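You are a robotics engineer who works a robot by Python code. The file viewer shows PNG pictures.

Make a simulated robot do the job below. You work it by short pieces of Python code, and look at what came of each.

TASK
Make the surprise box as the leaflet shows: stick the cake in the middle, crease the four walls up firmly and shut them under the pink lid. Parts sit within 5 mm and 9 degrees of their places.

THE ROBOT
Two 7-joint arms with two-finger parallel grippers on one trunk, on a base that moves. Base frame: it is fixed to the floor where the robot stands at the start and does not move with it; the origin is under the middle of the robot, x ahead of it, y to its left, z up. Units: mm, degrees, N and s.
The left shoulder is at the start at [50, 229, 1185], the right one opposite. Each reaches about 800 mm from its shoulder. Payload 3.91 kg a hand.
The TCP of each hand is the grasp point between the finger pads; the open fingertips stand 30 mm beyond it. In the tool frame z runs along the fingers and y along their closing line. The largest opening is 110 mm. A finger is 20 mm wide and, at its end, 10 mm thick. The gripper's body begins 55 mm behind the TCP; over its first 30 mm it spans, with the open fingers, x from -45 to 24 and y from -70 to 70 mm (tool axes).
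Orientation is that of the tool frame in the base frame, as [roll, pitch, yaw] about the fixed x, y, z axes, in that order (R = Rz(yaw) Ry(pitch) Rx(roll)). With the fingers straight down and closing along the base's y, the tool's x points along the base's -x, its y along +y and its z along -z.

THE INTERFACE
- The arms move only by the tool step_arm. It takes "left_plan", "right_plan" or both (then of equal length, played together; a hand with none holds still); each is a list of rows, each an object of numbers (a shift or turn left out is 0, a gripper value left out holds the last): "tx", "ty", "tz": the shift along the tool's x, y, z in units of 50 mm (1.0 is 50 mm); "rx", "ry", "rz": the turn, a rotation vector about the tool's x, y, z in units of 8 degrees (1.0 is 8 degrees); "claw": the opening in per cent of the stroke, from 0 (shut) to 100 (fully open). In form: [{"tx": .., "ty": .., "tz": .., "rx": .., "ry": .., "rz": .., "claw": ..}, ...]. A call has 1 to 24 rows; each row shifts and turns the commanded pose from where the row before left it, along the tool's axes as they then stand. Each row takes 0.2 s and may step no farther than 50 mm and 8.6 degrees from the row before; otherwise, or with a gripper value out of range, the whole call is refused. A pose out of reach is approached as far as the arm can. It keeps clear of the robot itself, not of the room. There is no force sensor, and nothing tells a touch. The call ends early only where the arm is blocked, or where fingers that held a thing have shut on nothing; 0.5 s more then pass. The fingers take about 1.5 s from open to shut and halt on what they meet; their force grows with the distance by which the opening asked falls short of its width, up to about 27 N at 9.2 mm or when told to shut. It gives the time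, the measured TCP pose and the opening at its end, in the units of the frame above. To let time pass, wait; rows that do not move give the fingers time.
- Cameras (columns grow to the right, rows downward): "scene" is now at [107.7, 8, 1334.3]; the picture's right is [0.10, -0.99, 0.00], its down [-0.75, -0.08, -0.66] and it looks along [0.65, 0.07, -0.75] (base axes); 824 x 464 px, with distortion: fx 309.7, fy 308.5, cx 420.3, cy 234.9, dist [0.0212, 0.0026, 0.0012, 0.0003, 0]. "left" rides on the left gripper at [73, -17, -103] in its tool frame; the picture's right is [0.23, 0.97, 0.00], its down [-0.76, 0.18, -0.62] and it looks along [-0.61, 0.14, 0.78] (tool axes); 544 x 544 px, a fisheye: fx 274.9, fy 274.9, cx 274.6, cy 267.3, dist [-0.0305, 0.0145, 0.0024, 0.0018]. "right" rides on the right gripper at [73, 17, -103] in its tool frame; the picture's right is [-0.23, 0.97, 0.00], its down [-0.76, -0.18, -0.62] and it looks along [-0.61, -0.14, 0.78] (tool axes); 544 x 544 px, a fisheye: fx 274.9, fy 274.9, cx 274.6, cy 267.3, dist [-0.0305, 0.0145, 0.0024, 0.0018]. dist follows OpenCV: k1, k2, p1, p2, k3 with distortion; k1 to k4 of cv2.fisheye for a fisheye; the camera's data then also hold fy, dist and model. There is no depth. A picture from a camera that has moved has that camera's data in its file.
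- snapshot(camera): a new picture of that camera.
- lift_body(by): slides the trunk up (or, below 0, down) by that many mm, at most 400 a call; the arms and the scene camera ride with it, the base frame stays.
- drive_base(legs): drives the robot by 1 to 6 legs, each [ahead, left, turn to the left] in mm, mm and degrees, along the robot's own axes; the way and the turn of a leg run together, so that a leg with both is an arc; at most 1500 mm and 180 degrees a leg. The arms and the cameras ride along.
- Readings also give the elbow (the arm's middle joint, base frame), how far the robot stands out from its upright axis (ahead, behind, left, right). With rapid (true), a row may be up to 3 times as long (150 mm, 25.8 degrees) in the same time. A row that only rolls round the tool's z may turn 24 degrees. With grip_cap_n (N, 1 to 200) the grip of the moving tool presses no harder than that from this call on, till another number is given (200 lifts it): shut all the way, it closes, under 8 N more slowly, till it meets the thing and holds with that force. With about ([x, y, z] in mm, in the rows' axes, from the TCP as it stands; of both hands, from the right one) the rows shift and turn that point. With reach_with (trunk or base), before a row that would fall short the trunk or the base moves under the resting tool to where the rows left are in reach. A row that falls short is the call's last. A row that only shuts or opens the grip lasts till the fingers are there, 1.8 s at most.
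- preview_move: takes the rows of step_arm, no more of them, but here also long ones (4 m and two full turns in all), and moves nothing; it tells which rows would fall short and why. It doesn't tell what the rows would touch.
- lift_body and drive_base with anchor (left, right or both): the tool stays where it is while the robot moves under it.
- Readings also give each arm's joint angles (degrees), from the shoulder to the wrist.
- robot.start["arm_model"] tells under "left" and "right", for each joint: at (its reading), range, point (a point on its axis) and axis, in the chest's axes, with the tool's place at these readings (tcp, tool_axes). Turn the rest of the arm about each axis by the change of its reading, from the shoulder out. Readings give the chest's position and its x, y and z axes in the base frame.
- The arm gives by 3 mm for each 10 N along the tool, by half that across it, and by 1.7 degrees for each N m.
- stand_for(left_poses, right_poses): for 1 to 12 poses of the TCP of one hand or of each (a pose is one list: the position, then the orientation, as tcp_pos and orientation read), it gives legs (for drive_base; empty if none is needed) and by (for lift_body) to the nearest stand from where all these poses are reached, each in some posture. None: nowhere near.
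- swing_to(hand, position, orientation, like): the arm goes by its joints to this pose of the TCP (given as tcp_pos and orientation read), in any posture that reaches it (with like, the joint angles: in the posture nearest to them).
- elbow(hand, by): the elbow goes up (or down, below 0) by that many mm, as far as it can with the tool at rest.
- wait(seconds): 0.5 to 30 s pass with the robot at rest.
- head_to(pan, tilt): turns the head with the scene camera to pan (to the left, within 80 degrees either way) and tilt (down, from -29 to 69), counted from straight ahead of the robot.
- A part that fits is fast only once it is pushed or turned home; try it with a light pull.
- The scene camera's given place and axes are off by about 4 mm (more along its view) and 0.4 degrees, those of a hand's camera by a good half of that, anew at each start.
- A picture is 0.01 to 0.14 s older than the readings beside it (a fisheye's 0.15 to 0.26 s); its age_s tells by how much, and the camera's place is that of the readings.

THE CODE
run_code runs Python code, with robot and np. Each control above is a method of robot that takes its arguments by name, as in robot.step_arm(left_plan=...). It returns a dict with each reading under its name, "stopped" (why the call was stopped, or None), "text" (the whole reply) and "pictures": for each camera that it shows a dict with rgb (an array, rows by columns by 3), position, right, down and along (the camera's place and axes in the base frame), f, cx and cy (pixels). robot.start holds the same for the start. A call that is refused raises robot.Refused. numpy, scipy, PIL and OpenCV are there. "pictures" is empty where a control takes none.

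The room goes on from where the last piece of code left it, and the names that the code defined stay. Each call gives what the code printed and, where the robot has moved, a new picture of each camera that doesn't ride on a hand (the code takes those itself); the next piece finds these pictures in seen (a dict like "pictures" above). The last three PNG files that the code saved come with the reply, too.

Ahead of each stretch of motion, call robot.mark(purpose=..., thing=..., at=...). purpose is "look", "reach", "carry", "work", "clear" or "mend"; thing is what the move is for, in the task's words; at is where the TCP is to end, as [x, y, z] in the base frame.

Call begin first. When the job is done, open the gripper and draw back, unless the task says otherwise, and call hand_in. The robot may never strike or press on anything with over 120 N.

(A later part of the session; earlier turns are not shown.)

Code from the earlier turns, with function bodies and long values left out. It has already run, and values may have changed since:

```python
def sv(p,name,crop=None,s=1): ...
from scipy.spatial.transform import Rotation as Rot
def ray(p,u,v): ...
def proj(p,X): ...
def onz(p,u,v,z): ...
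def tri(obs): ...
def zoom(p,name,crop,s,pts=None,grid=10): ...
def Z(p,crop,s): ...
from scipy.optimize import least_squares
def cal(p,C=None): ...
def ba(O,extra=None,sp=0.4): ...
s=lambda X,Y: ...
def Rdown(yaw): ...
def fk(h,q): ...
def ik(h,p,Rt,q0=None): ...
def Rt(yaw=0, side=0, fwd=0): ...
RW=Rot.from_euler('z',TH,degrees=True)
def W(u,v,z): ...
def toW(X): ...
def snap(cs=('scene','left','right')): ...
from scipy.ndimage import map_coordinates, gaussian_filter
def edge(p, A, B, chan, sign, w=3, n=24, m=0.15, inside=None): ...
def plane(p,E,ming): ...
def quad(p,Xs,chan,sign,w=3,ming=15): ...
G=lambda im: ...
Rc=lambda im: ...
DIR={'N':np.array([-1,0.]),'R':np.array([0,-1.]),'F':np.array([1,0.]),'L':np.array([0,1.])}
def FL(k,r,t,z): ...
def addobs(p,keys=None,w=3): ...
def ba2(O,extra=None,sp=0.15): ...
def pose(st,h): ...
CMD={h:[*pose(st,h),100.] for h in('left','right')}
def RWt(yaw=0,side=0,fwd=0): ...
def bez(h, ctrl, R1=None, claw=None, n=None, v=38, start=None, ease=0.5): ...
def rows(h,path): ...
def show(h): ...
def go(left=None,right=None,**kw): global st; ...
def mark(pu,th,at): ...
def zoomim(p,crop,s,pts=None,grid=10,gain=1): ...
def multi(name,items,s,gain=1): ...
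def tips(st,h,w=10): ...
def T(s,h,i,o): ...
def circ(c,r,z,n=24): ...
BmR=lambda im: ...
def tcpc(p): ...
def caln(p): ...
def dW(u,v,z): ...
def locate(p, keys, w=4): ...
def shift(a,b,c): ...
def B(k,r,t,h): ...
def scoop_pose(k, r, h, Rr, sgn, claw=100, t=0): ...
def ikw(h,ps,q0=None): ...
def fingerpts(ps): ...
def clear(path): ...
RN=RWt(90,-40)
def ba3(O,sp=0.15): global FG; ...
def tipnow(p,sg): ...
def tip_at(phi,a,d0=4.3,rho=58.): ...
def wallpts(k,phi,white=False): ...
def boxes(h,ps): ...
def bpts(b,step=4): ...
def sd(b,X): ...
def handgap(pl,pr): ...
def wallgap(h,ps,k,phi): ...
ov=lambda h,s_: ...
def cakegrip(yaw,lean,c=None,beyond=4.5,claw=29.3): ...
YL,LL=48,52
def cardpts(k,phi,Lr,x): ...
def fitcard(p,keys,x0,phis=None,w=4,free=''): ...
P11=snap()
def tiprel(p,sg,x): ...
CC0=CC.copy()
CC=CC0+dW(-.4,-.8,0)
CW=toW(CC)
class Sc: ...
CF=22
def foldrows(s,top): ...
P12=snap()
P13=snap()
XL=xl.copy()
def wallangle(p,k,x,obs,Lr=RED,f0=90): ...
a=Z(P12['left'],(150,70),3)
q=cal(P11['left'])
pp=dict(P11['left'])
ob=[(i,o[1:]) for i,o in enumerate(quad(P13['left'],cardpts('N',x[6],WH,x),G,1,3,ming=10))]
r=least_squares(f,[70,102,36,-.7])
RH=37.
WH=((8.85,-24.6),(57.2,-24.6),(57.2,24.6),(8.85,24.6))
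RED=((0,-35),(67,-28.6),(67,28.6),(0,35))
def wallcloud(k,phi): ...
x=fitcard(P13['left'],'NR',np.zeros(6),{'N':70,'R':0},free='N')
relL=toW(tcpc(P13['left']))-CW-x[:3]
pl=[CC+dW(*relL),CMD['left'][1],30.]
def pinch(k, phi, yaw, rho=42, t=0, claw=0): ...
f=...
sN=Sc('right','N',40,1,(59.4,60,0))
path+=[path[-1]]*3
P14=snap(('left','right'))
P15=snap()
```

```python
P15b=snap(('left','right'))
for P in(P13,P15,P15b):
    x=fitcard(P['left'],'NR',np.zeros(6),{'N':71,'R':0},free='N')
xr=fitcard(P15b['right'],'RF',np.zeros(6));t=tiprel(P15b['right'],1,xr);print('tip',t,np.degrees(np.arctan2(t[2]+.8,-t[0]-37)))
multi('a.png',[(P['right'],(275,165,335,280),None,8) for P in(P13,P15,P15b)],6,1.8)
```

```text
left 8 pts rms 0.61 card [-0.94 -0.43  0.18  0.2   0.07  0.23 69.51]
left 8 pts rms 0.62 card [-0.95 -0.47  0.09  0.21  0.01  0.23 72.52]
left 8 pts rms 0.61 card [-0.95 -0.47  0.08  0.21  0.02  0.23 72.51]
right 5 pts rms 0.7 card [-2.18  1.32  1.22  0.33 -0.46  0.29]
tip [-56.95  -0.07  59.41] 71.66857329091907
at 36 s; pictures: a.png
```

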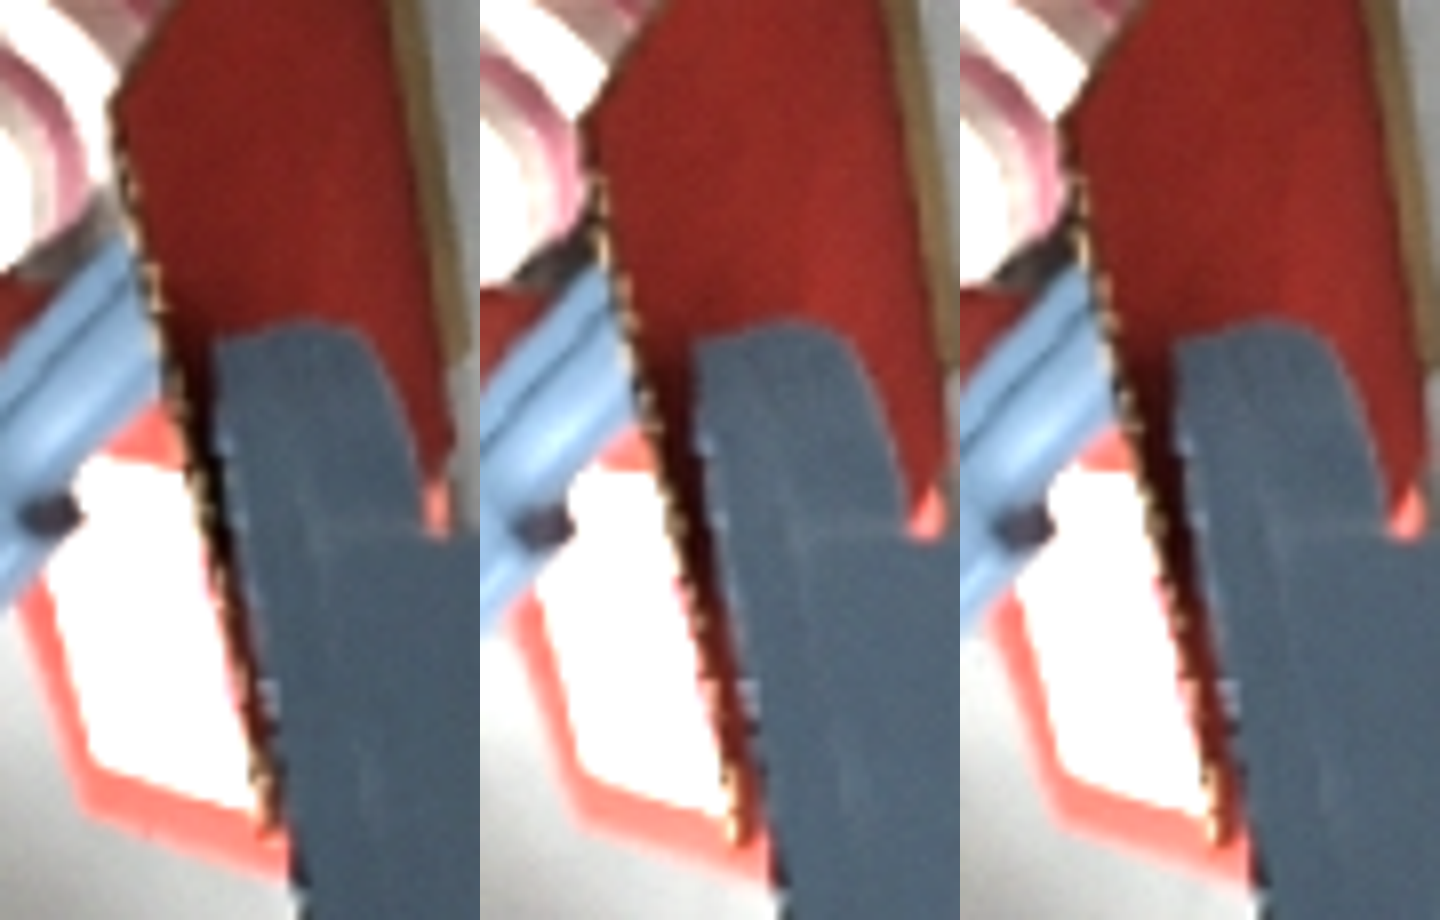

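```python
path=[sN.at(63,56.5,CF),sN.at(69,52,CF)]
mark('clear','front wall',path[-1][0]);go(right=path)
P16=snap(('left','right'))
multi('b.png',[(P16['left'],(150,70,450,320),cardpts('N',72.5,RED,x),3),(P16['right'],(140,40,420,310),None,3)],6,1.2)
xr=fitcard(P16['right'],'RF',np.zeros(6));t=tiprel(P16['right'],1,xr);print('tip',t,np.degrees(np.arctan2(t[2]+.8,-t[0]-37)))
```

```text
right W [-76.2  -1.1 926.4] err [-0.7 -0.8  1.2] rot err [-0.3  0.1  0.1] gap 25.9 q [96.2, 5.6, -118.4, 124.1, -134.9, 86.9, -141.6] t 36.5 stop None
right 5 pts rms 0.74 card [-0.94 -2.1  -1.28  0.13 -0.52  0.27]
tip [-69.42   1.41  52.36] 58.61726812700595
at 37 s; pictures: scene, b.png
```

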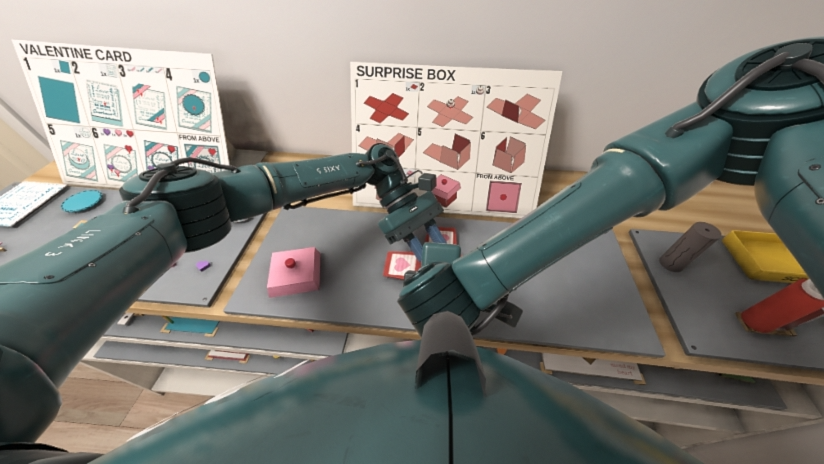

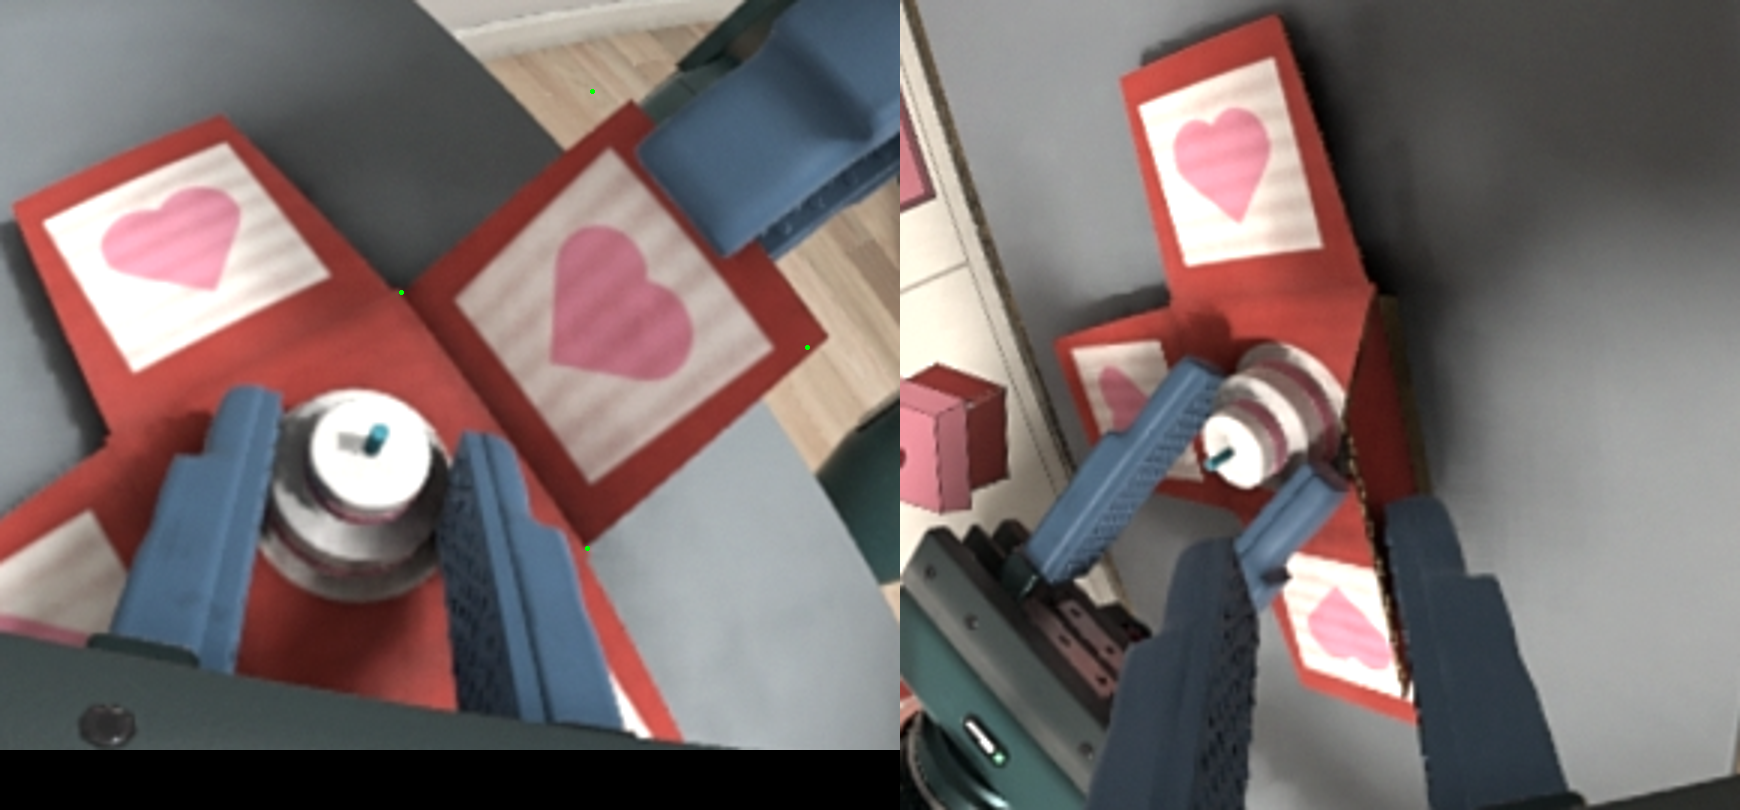

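```python
PL=P15b['left'];XC=fitcard(PL,'NR',np.zeros(6),{'N':71,'R':0},free='N')[:6]
def angle_left(p,k,lo=-10,hi=110):
    # wall angle from the white panel, seen by the left camera that is fixed to the card
    q=cal(PL);g=p['rgb'][...,1].astype(float)/(p['rgb'][...,0].astype(float)+10);best=[]
    ts=np.linspace(-22,22,14);ls=np.linspace(11,55,14)
    def ring(d): return [(8.85+d,t) for t in ts]+[(57.2-d,t) for t in ts]+[(l,-24.6+d) for l in ls]+[(l,24.6-d) for l in ls]
    for f in np.arange(lo,hi,.25):
        v=[map_coordinates(g,proj(q,cardpts(k,f,ring(d),XC)).T[::-1],order=1) for d in(.9,-.9)];best.append((np.clip(v[0]-v[1],-.1,.4).mean(),f))
    return max(best)
print(angle_left(P13['left'],'N'),angle_left(P16['left'],'N'),angle_left(P11['left'],'N'))
for fs in((52,42),(33,24),(15,7)):
    path=[sN.phi(f,CF,d0=6) for f in fs];mark('clear','front wall',path[-1][0]);go(right=path)
    P17=snap(('left','right'));sc,f=angle_left(P17['left'],'N');print(fs[-1],sc,f)
    if f>fs[-1]+4: break
multi('b.png',[(P17['left'],(150,70,450,320),cardpts('N',f,RED,XC),3),(P17['right'],(140,40,420,310),None,3)],6,1.2)
```

```text
left 8 pts rms 0.61 card [-0.95 -0.47  0.08  0.21  0.02  0.23 72.51]
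(np.float64(0.36687199408150495), np.float64(69.5)) (np.float64(0.37957375111234637), np.float64(59.0)) (np.float64(0.300098092427036), np.float64(1.25))
right W [-89.9  -0.2 910.4] err [-1.3  0.1  0.4] rot err [-0.3  0.1  0.1] gap 25.9 q [94.1, 3.9, -120.2, 124.7, -136.9, 88.3, -138.7] t 37.3 stop None
42 0.3145759014228561 59.0
at 37 s; pictures: scene, b.png
```

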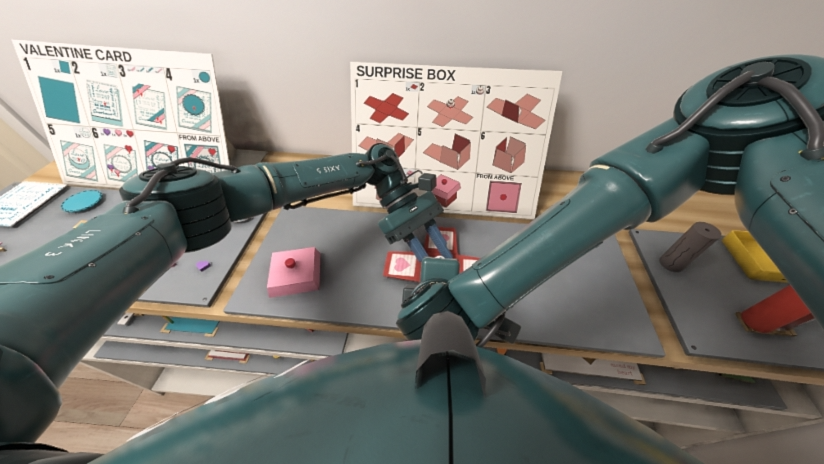

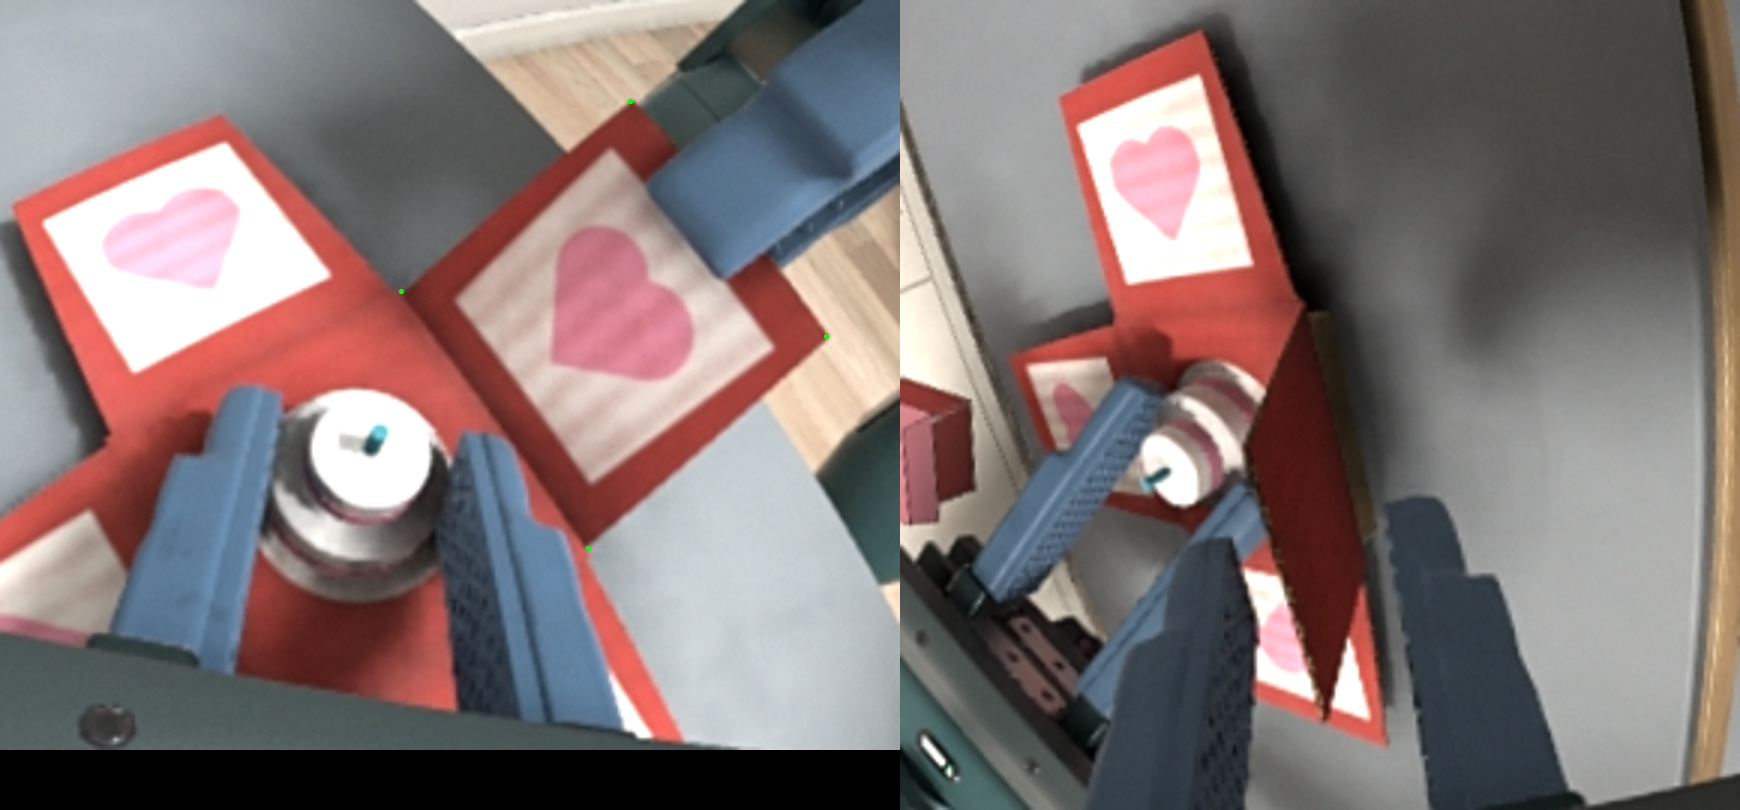

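```python
def pinch(k,phi,yaw,rho=42,t=0,claw=0,lean=0):
    # fingers in the wall's plane, tip centre at rho from the hinge; lean>0 lays the hand toward +t
    f=np.radians(phi);d=DIR[k];ax=RW.apply([-d[1],d[0],0])
    Rr=Rot.from_rotvec(ax*np.radians(90-phi))*Rot.from_rotvec(-RW.apply([*d,0])*np.radians(lean))*RWt(yaw)
    return [B(k,RH+rho*np.cos(f),t,-.8+rho*np.sin(f))-Rr.apply([0,0,30]),Rr,claw]
for yaw in(90,-90):
  for lean in(0,15,30,45):
    for f in(75,90,100):
        ps=pinch('N',f,yaw,4+10*np.sin(np.radians(lean)),8,1,lean);q0=[90,10,-110,110,-120,85,-150 if yaw>0 else 0]
        print(yaw,lean,f,*ikw('right',ps,q0),handgap(pl,ps),handgap(pl,[ps[0],ps[1],14])[0])
print('max angle',wallangle(PL,'N',XC,[(1,Z(PL,(150,70),3)(574,511)),(2,Z(PL,(150,70),3)(333,196))],f0=118))
```

```text
90 0 75 [  87.   15. -110.  107. -116.   73. -170.] 0.0 [ 353. -291.  -25.] (np.float64(8.9), 'tip1', 'tip-1') 4.0
90 0 90 [ 104.    6. -129.  103.  -90.   51. -172.] 27.6 [ 354. -244.   63.] (np.float64(2.5), 'cam', 'teal') 1.2
90 0 100 [  97.   10. -120.  100.  -90.   60. -172.] 56.0 [ 357. -266.   26.] (np.float64(-11.5), 'cam', 'teal') -11.5
90 15 75 [  88.   25. -113.  114. -120.   55. -172.] 0.0 [ 338. -344.  -19.] (np.float64(9.9), 'tip1', 'tip-1') 5.0
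90 15 90 [ 112.    7. -141.  109.  -90.   23. -172.] 24.4 [ 342. -255.  102.] (np.float64(7.9), 'tip1', 'tip-1') 3.4
90 15 100 [ 105.   14. -133.  107.  -90.   34. -172.] 53.6 [ 348. -287.   66.] (np.float64(5.5), 'cam', 'teal') 4.0
90 30 75 [  91.   32. -122.  116. -125.   32. -172.] 0.0 [ 322. -379.   -4.] (np.float64(9.8), 'tip1', 'tip-1') 5.0
90 30 90 [ 111.   13. -147.  110.  -97.    5. -172.] 20.0 [ 339. -290.   95.] (np.float64(8.1), 'tip1', 'tip-1') 4.0
90 30 100 [ 111.   13. -147.  110.  -92.    5. -172.] 49.0 [ 341. -288.   92.] (np.float64(7.1), 'tip1', 'tip-1') 5.4
90 45 75 [  91.   37. -128.  113. -131.   10. -172.] 0.0 [ 308. -402.   -8.] (np.float64(11.6), 'tip1', 'tip-1') 7.8
90 45 90 [ 105.   22. -147.  105. -148.  -13. -130.] 0.0 [ 336. -334.   61.] (np.float64(8.1), 'tip1', 'tip-1') 3.7
90 45 100 [ 104.   20. -147.   98. -163.  -24. -108.] 0.0 [ 340. -325.   56.] (np.float64(6.5), 'tip1', 'tip-1') 4.8
-90 0 75 [  83.   16. -106.  107. -118.   76.    8.] 0.0 [ 350. -297.  -44.] (np.float64(8.9), 'tip1', 'tip1') 4.0
-90 0 90 [  81.   16. -101.   96. -101.   78.   -8.] 0.0 [ 349. -296.  -53.] (np.float64(2.5), 'cam', 'teal') 1.2
-90 0 100 [ 78.  14. -96.  87. -92.  83. -17.] 0.0 [ 348. -287.  -67.] (np.float64(-10.9), 'cam', 'teal') -10.9
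-90 15 75 [  80.   27. -105.  114. -123.   62.    3.] 0.0 [ 329. -355.  -54.] (np.float64(9.9), 'tip1', 'tip1') 5.0
-90 15 90 [  78.   26.  -98.  103. -101.   65.  -13.] 0.0 [ 329. -349.  -64.] (np.float64(7.9), 'tip1', 'tip1') 3.4
-90 15 100 [ 74.  24. -93.  94. -90.  71. -22.] 0.0 [ 330. -338.  -79.] (np.float64(0.3), 'cam', 'cam') 0.3
-90 30 75 [  76.   37. -104.  116. -123.   44.   -5.] 0.0 [ 300. -401.  -66.] (np.float64(9.8), 'tip1', 'tip1') 5.0
-90 30 90 [ 72.  35. -95. 106. -97.  51. -22.] 0.0 [ 301. -393.  -82.] (np.float64(8.1), 'tip1', 'tip1') 4.0
-90 30 100 [ 68.  33. -88.  97. -86.  60. -30.] 0.0 [ 302. -380. -101.] (np.float64(7.1), 'tip1', 'tip1') 5.4
-90 45 75 [  74.   44. -107.  113. -113.   23.  -21.] 0.0 [ 277. -429.  -71.] (np.float64(11.6), 'tip1', 'tip1') 7.8
-90 45 90 [ 62.  42. -87. 105. -87.  41. -40.] 0.0 [ 265. -421. -115.] (np.float64(8.1), 'tip1', 'tip1') 3.7
-90 45 100 [ 58.  39. -80.  98. -79.  52. -43.] 0.0 [ 267. -408. -133.] (np.float64(6.5), 'tip1', 'tip1') 4.8
max angle (array([118.9]), array([-0.9, -0.7, -0.4, -1.2]))
at 37 s; pictures: none, as the robot has not moved
```

```python
LN=28
pf=pinch('N',90,-90,3+10*np.sin(np.radians(LN)),8,14,LN);Rf=pf[1];zf=Rf.apply([0,0,1])
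def tippose(X,Rr,c): return [X-Rr.apply([0,0,30]),Rr,c]
hov=tippose(B('N',71,12,72),Rf*Rot.from_euler('z',-161,degrees=True),14)
p0=CMD['right'][0];z0=CMD['right'][1].apply([0,0,1])
path=bez('right',[p0-z0*35+[0,0,10],hov[0]],hov[1],CF,n=8)
for i in range(3,8): path[i][2]=14
path+=[[hov[0],hov[1]*Rot.from_euler('z',23*i,degrees=True),14] for i in range(1,8)]
print([wallgap('right',p,'N',59)[0].item() for p in path]);print([handgap(pl,p)[0].item() for p in path])
def hookrows(k,f0,Rr,t,c,rho=55): return [tippose(B(k,RH+64*np.cos(np.radians(f))-4*(1 if f<89 else 0),t,-.8+rho*np.sin(np.radians(f))),Rr,c) for f in np.linspace(f0,90,4)]
p2=hookrows('N',59,Rf,12,14);p2+=bez('right',[pf[0]],n=4,start=p2[-1])
print([handgap(pl,p) for p in p2])
print(robot.preview_move(right_plan=rows('right',path+p2))['text'])
```

```text
[1.4, 0.5, 7.1, 11.4, 11.6, 10.6, 10.0, 10.1, 7.9, 5.8, 6.7, 5.9, 7.5, 9.8, 12.7]
[51.4, 57.2, 63.7, 69.3, 68.7, 61.4, 59.5, 59.9, 63.2, 64.9, 62.0, 52.6, 63.0, 62.3, 64.2]
[(np.float64(41.9), 'tip1', 'tip1'), (np.float64(40.4), 'tip1', 'tip1'), (np.float64(37.9), 'tip1', 'tip1'), (np.float64(35.7), 'fin1', 'tip1'), (np.float64(27.7), 'tip1', 'tip1'), (np.float64(16.1), 'tip1', 'tip1'), (np.float64(4.5), 'tip1', 'tip1'), (np.float64(4.5), 'tip1', 'tip1')]
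every row is in reach
at 37 s; pictures: scene
```

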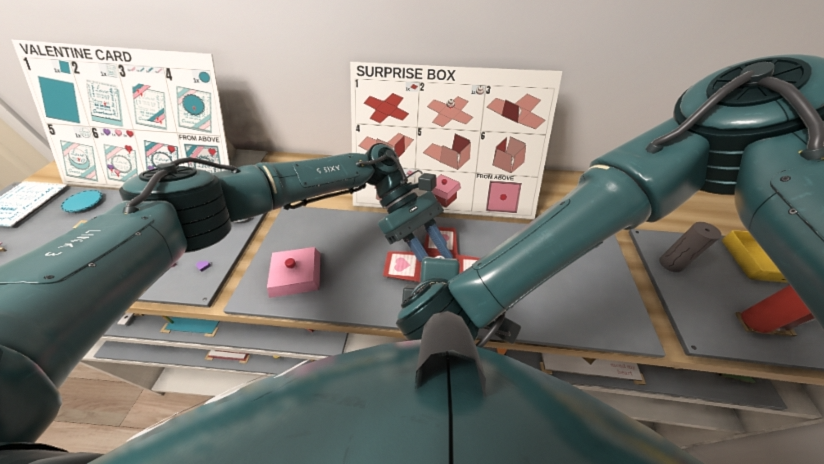

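```python
first=[p0-z0*10+dW(2,0,3),CMD['right'][1],CF]
path=[first]+bez('right',[p0-z0*30+[0,0,14],hov[0]],hov[1],14,n=8,start=first,ease=.2)
path+=[[hov[0],hov[1]*Rot.from_euler('z',23*i,degrees=True),14] for i in range(1,8)]
path+=p2[:6]
mark('work','front wall',pf[0]);go(right=path,grip_cap_n=200)
P18=snap();
multi('a.png',[(P18['left'],(150,40,450,320),None,3),(P18['right'],(120,60,420,340),None,3)],6,1.2)
print(angle_left(P18['left'],'N',50,110))
```

```text
right W [-35.8 -25.5 900.1] err [-1.3 -0.6 -0.8] rot err [-0.1 -0.1 -0.2] gap 15.0 q [80.9, 34.8, -100.9, 107.5, -93.0, 50.4, -19.3] t 42.1 stop None
(np.float64(0.254888215704639), np.float64(82.5))
at 42 s; pictures: scene, a.png
```

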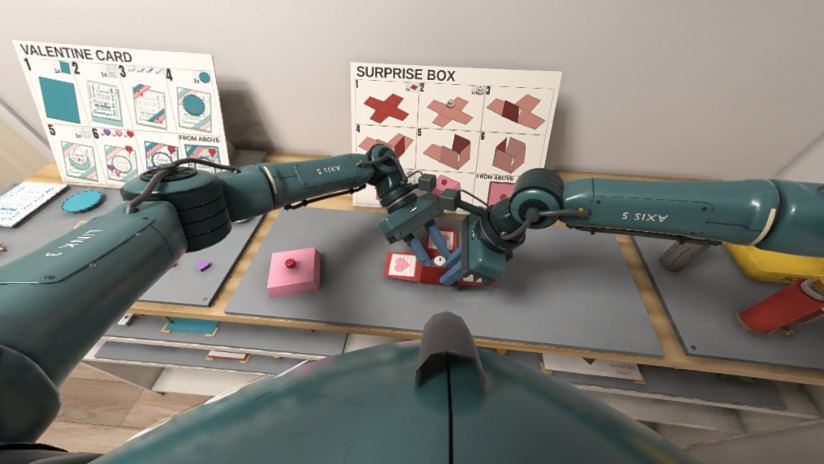

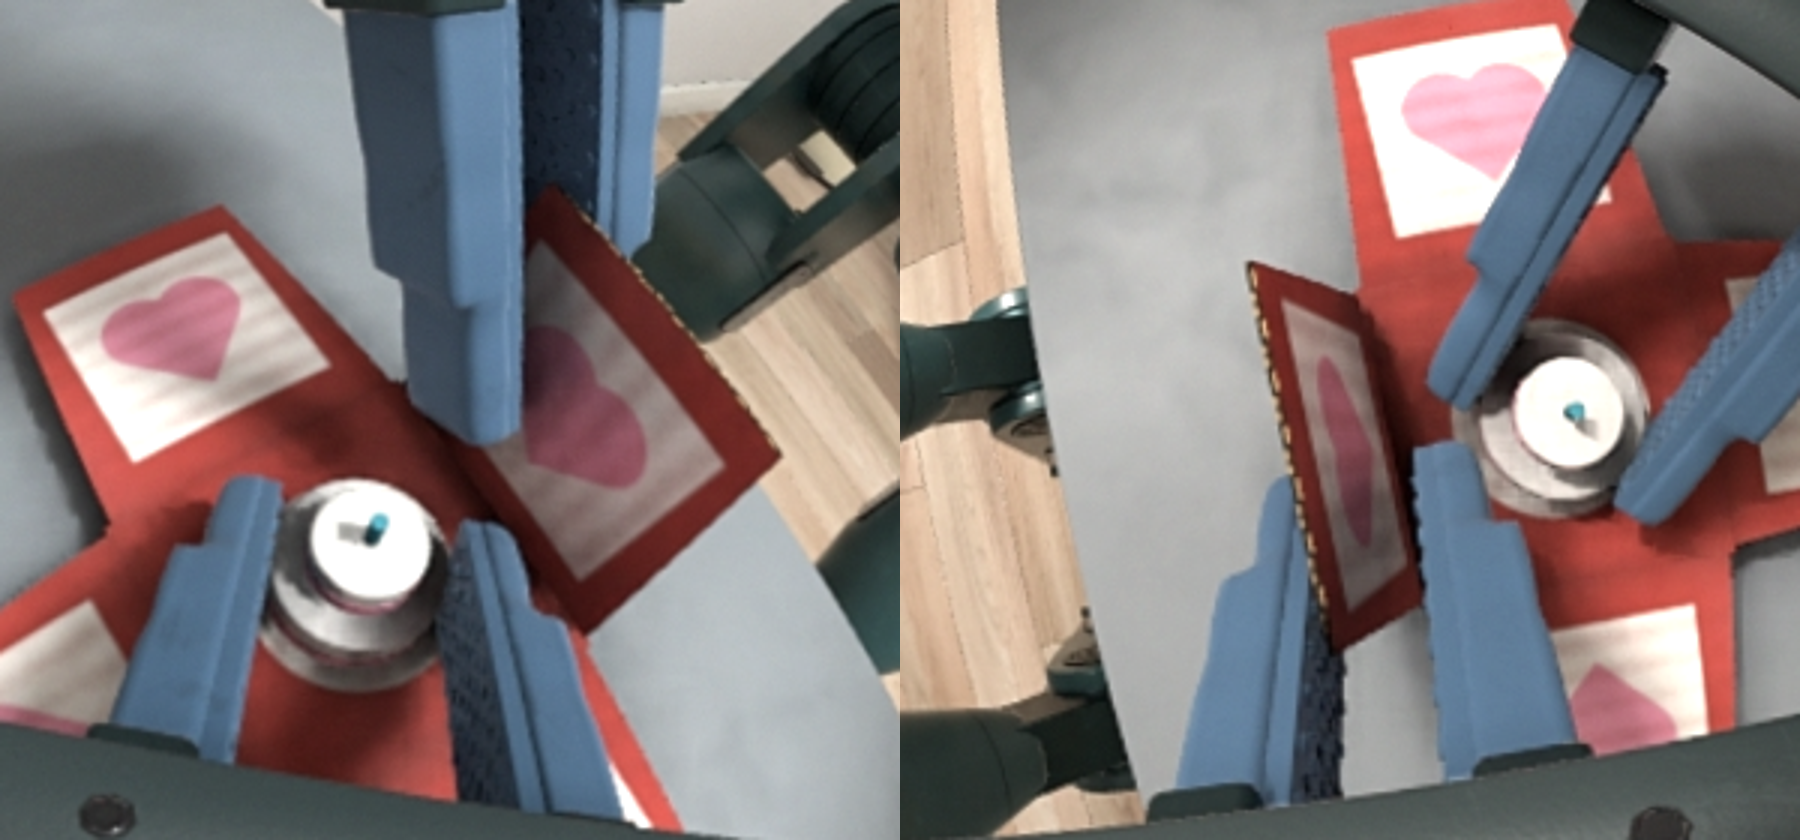

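```python
xr=fitcard(P18['right'],'NL',np.zeros(6),{'N':82.5,'L':0},w=3)
print('tip mid',(tiprel(P18['right'],1,xr)+tiprel(P18['right'],-1,xr))/2,'cmd',toW(CMD['right'][0]+zf*30)-CW)
a=pf[0]+dW(1.5,0,.5)
path=bez('right',[a],n=3);path+=[[a,Rf,0]];path+=[[a+[0,0,-1.2],Rf,0],[a+[0,0,-2.4],Rf,0]];path+=[path[-1]]*3
go(right=path)
P19=snap(('left','right'));print(angle_left(P19['left'],'N',50,110))
multi('a.png',[(P19['left'],(150,40,450,320),None,3),(P19['right'],(120,60,420,340),None,3)],6,1.2)
```

```text
right 3 pts rms 0.08 card [0.5  0.31 0.54 0.1  0.19 0.66]
tip mid [-38.39 -11.17  31.28] cmd [-37.   -10.    30.55]
right W [-34.3 -22.9 878.7] err [-1.2 -0.   3.4] rot err [-0.2 -0.1  0.1] gap 0.6 q [78.4, 33.6, -101.8, 105.2, -94.8, 48.7, -20.4] t 44.6 stop None
(np.float64(0.20650901254696294), np.float64(90.0))
at 45 s; pictures: scene, a.png
```

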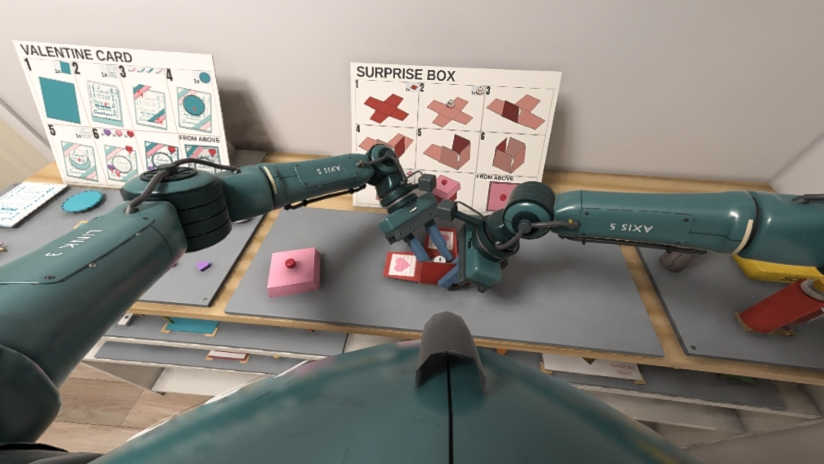

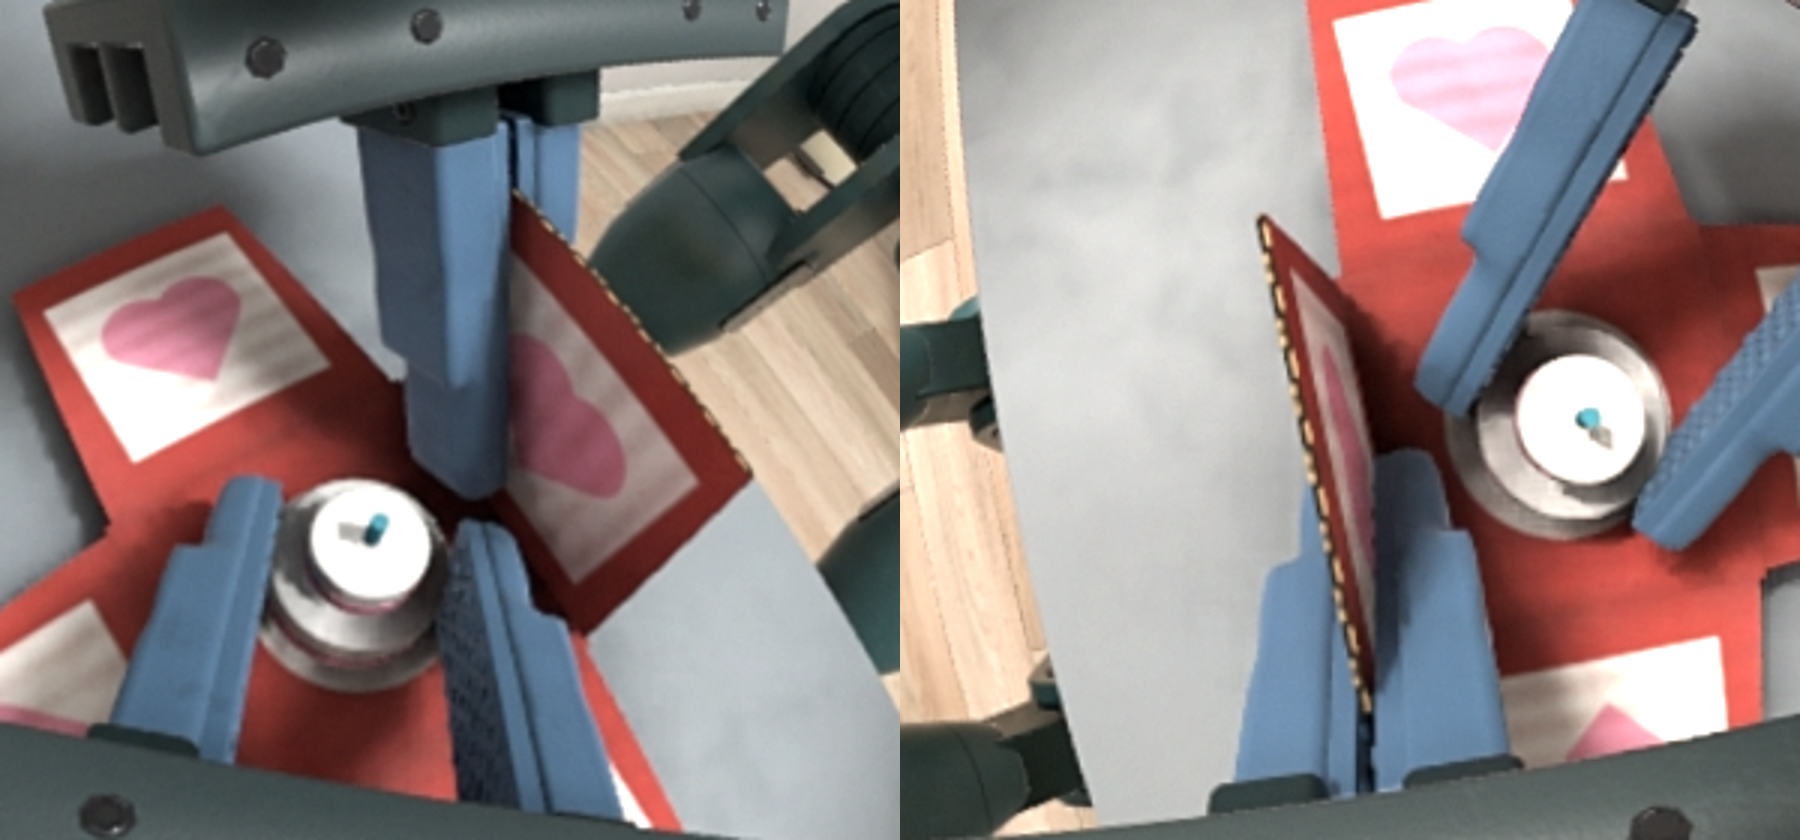

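```python
mark('clear','front wall',a)
go(right=[[a,Rf,0],[a,Rf,15]])
P20=snap(('left','right'));print(angle_left(P20['left'],'N',50,110))
multi('a.png',[(P20['left'],(150,40,450,320),None,3),(P20['right'],(120,60,420,340),None,3)],6,1.2)
```

```text
right W [-34.7 -22.9 878.8] err [-1.6  0.   1.1] rot err [-0.2 -0.2  0.1] gap 16.7 q [78.5, 33.7, -101.8, 105.4, -94.9, 48.7, -20.2] t 45.3 stop None
(np.float64(0.2702879554078523), np.float64(84.0))
at 45 s; pictures: scene, a.png
```

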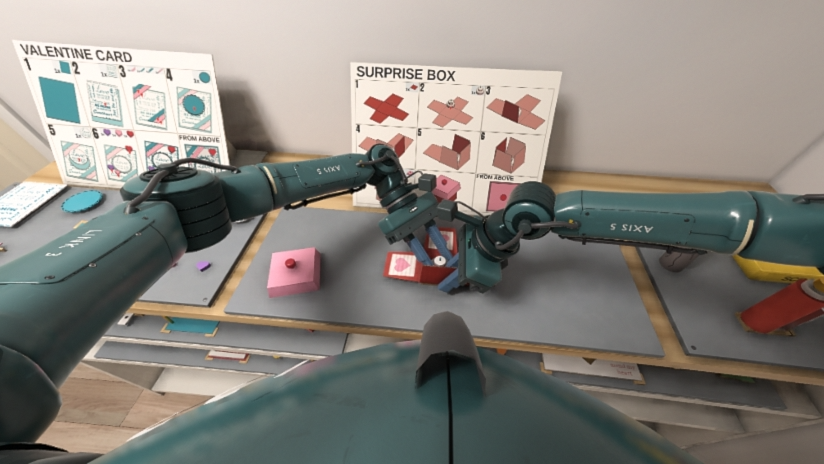

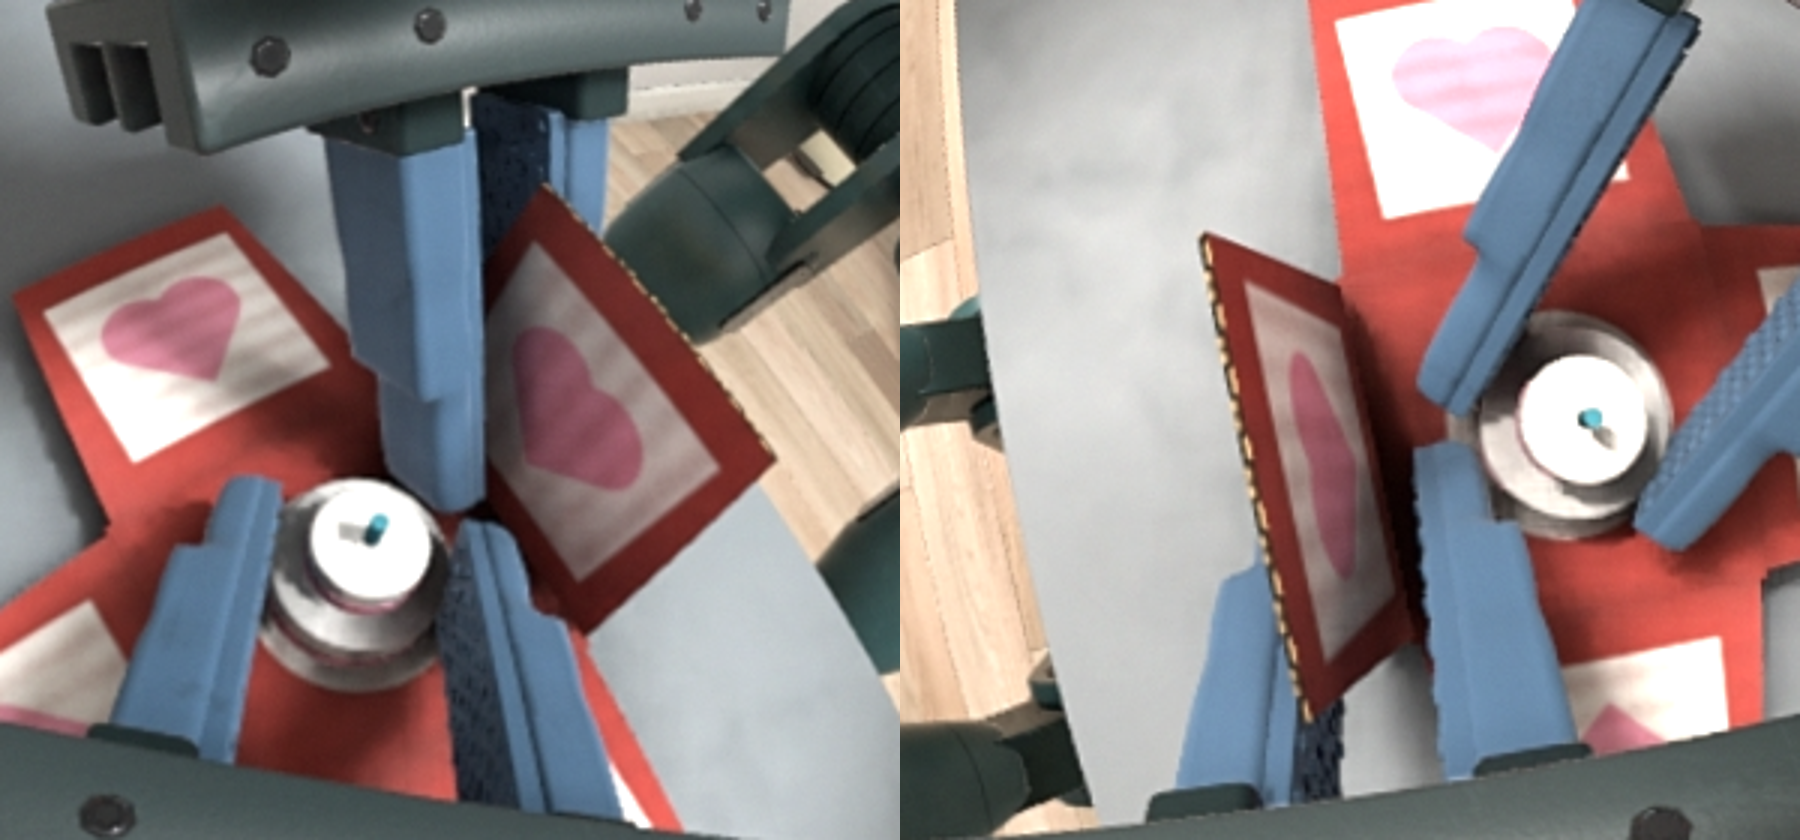

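```python
go(right=[[a+dW(-4,0,2),Rf,15]])
P21=snap(('left','right'));print(angle_left(P21['left'],'N',50,110))
multi('a.png',[(P21['left'],(150,40,450,320),None,3),(P21['right'],(120,60,420,340),None,3)],6,1.2)
```

```text
right W [-37.8 -22.6 880.8] err [-0.7  0.4  1.1] rot err [-0.3 -0.2  0. ] gap 16.7 q [78.7, 34.0, -101.9, 106.3, -95.4, 48.8, -19.4] t 45.9 stop None
(np.float64(0.27468242847791535), np.float64(80.5))
at 46 s; pictures: scene, a.png
```

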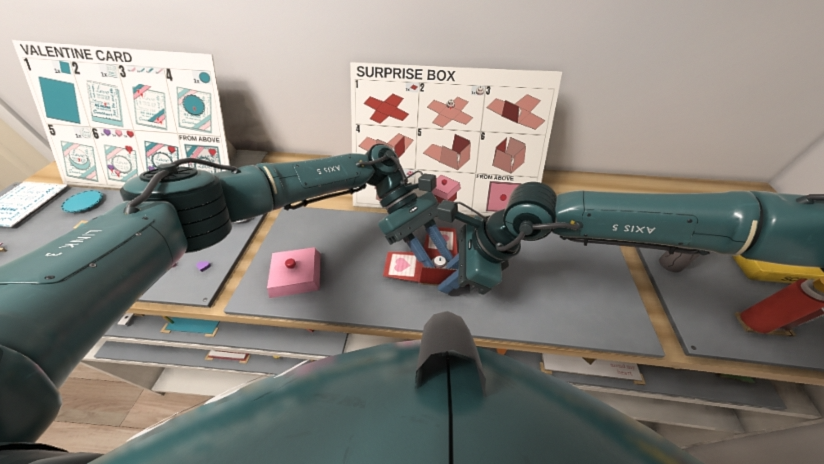

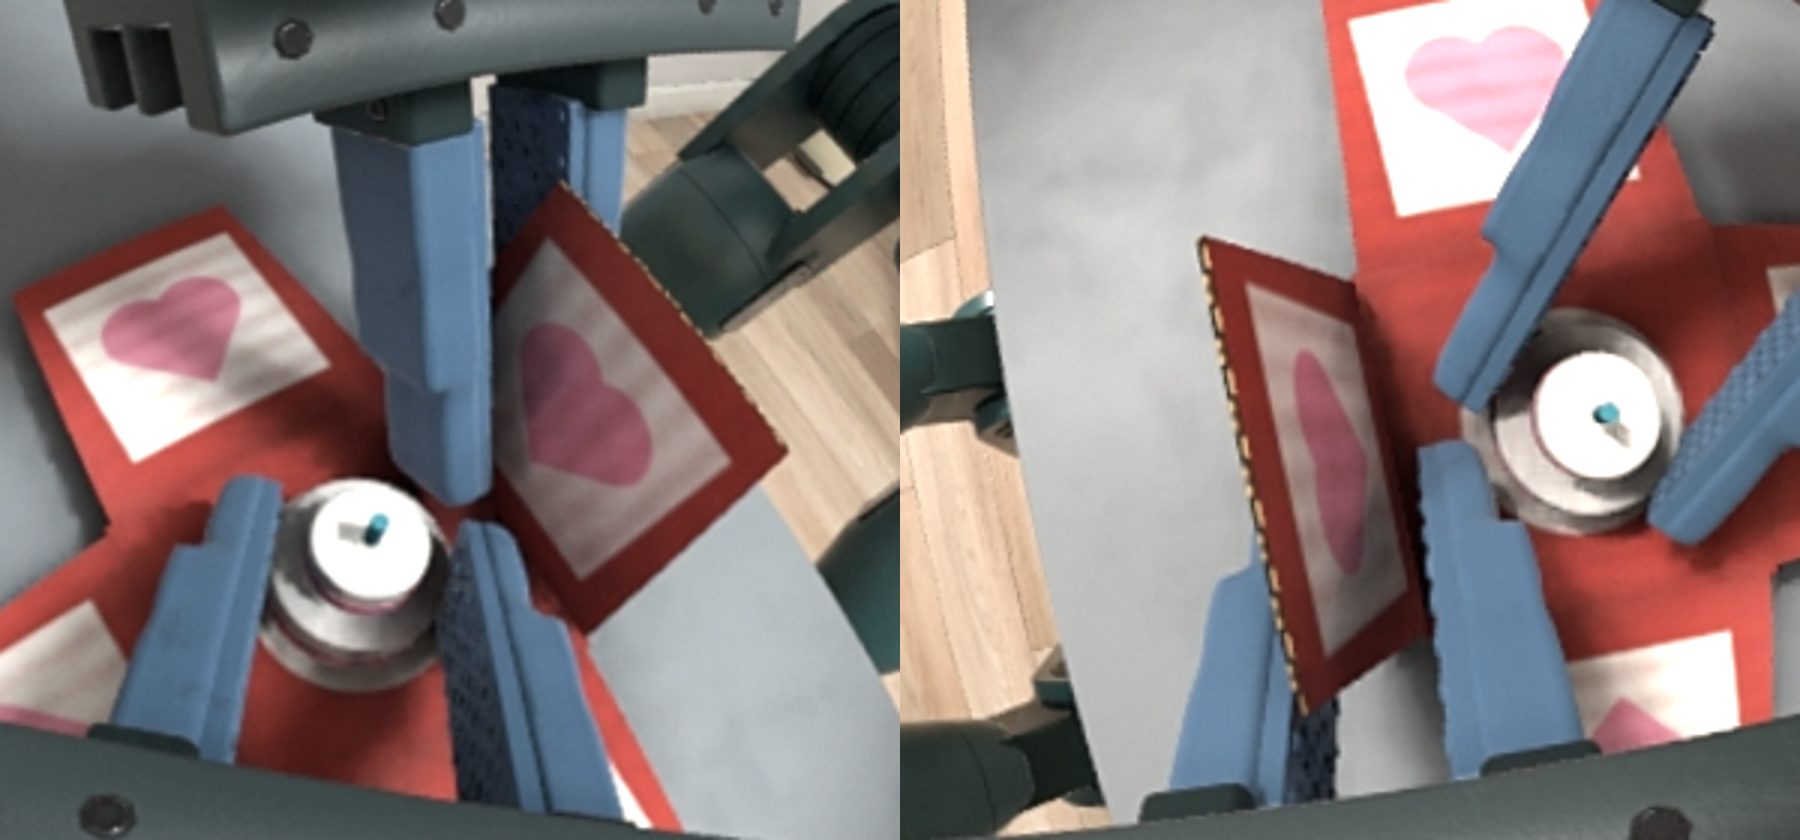

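```python
off=dW(1.5,0,-.5)
path=[tippose(B('N',r,t,h)+off,Rf,15) for r,t,h in((44,10,26),(47,11,43),(54,12,54),(64,12,54),(70,12,52))]
mark('clear','front wall',path[-1][0]);go(right=path)
P22=snap(('left','right'));print(angle_left(P22['left'],'N',40,110))
multi('a.png',[(P22['left'],(150,40,450,320),None,3),(P22['right'],(120,60,420,340),None,3)],6,1.2)
```

```text
right W [-65.1 -26.7 923.5] err [1.  0.2 1.7] rot err [-0.2 -0.2  0. ] gap 16.7 q [83.5, 37.4, -101.1, 116.0, -95.5, 51.5, -12.5] t 47.4 stop None
(np.float64(0.32264436253182327), np.float64(58.5))
at 47 s; pictures: scene, a.png
```

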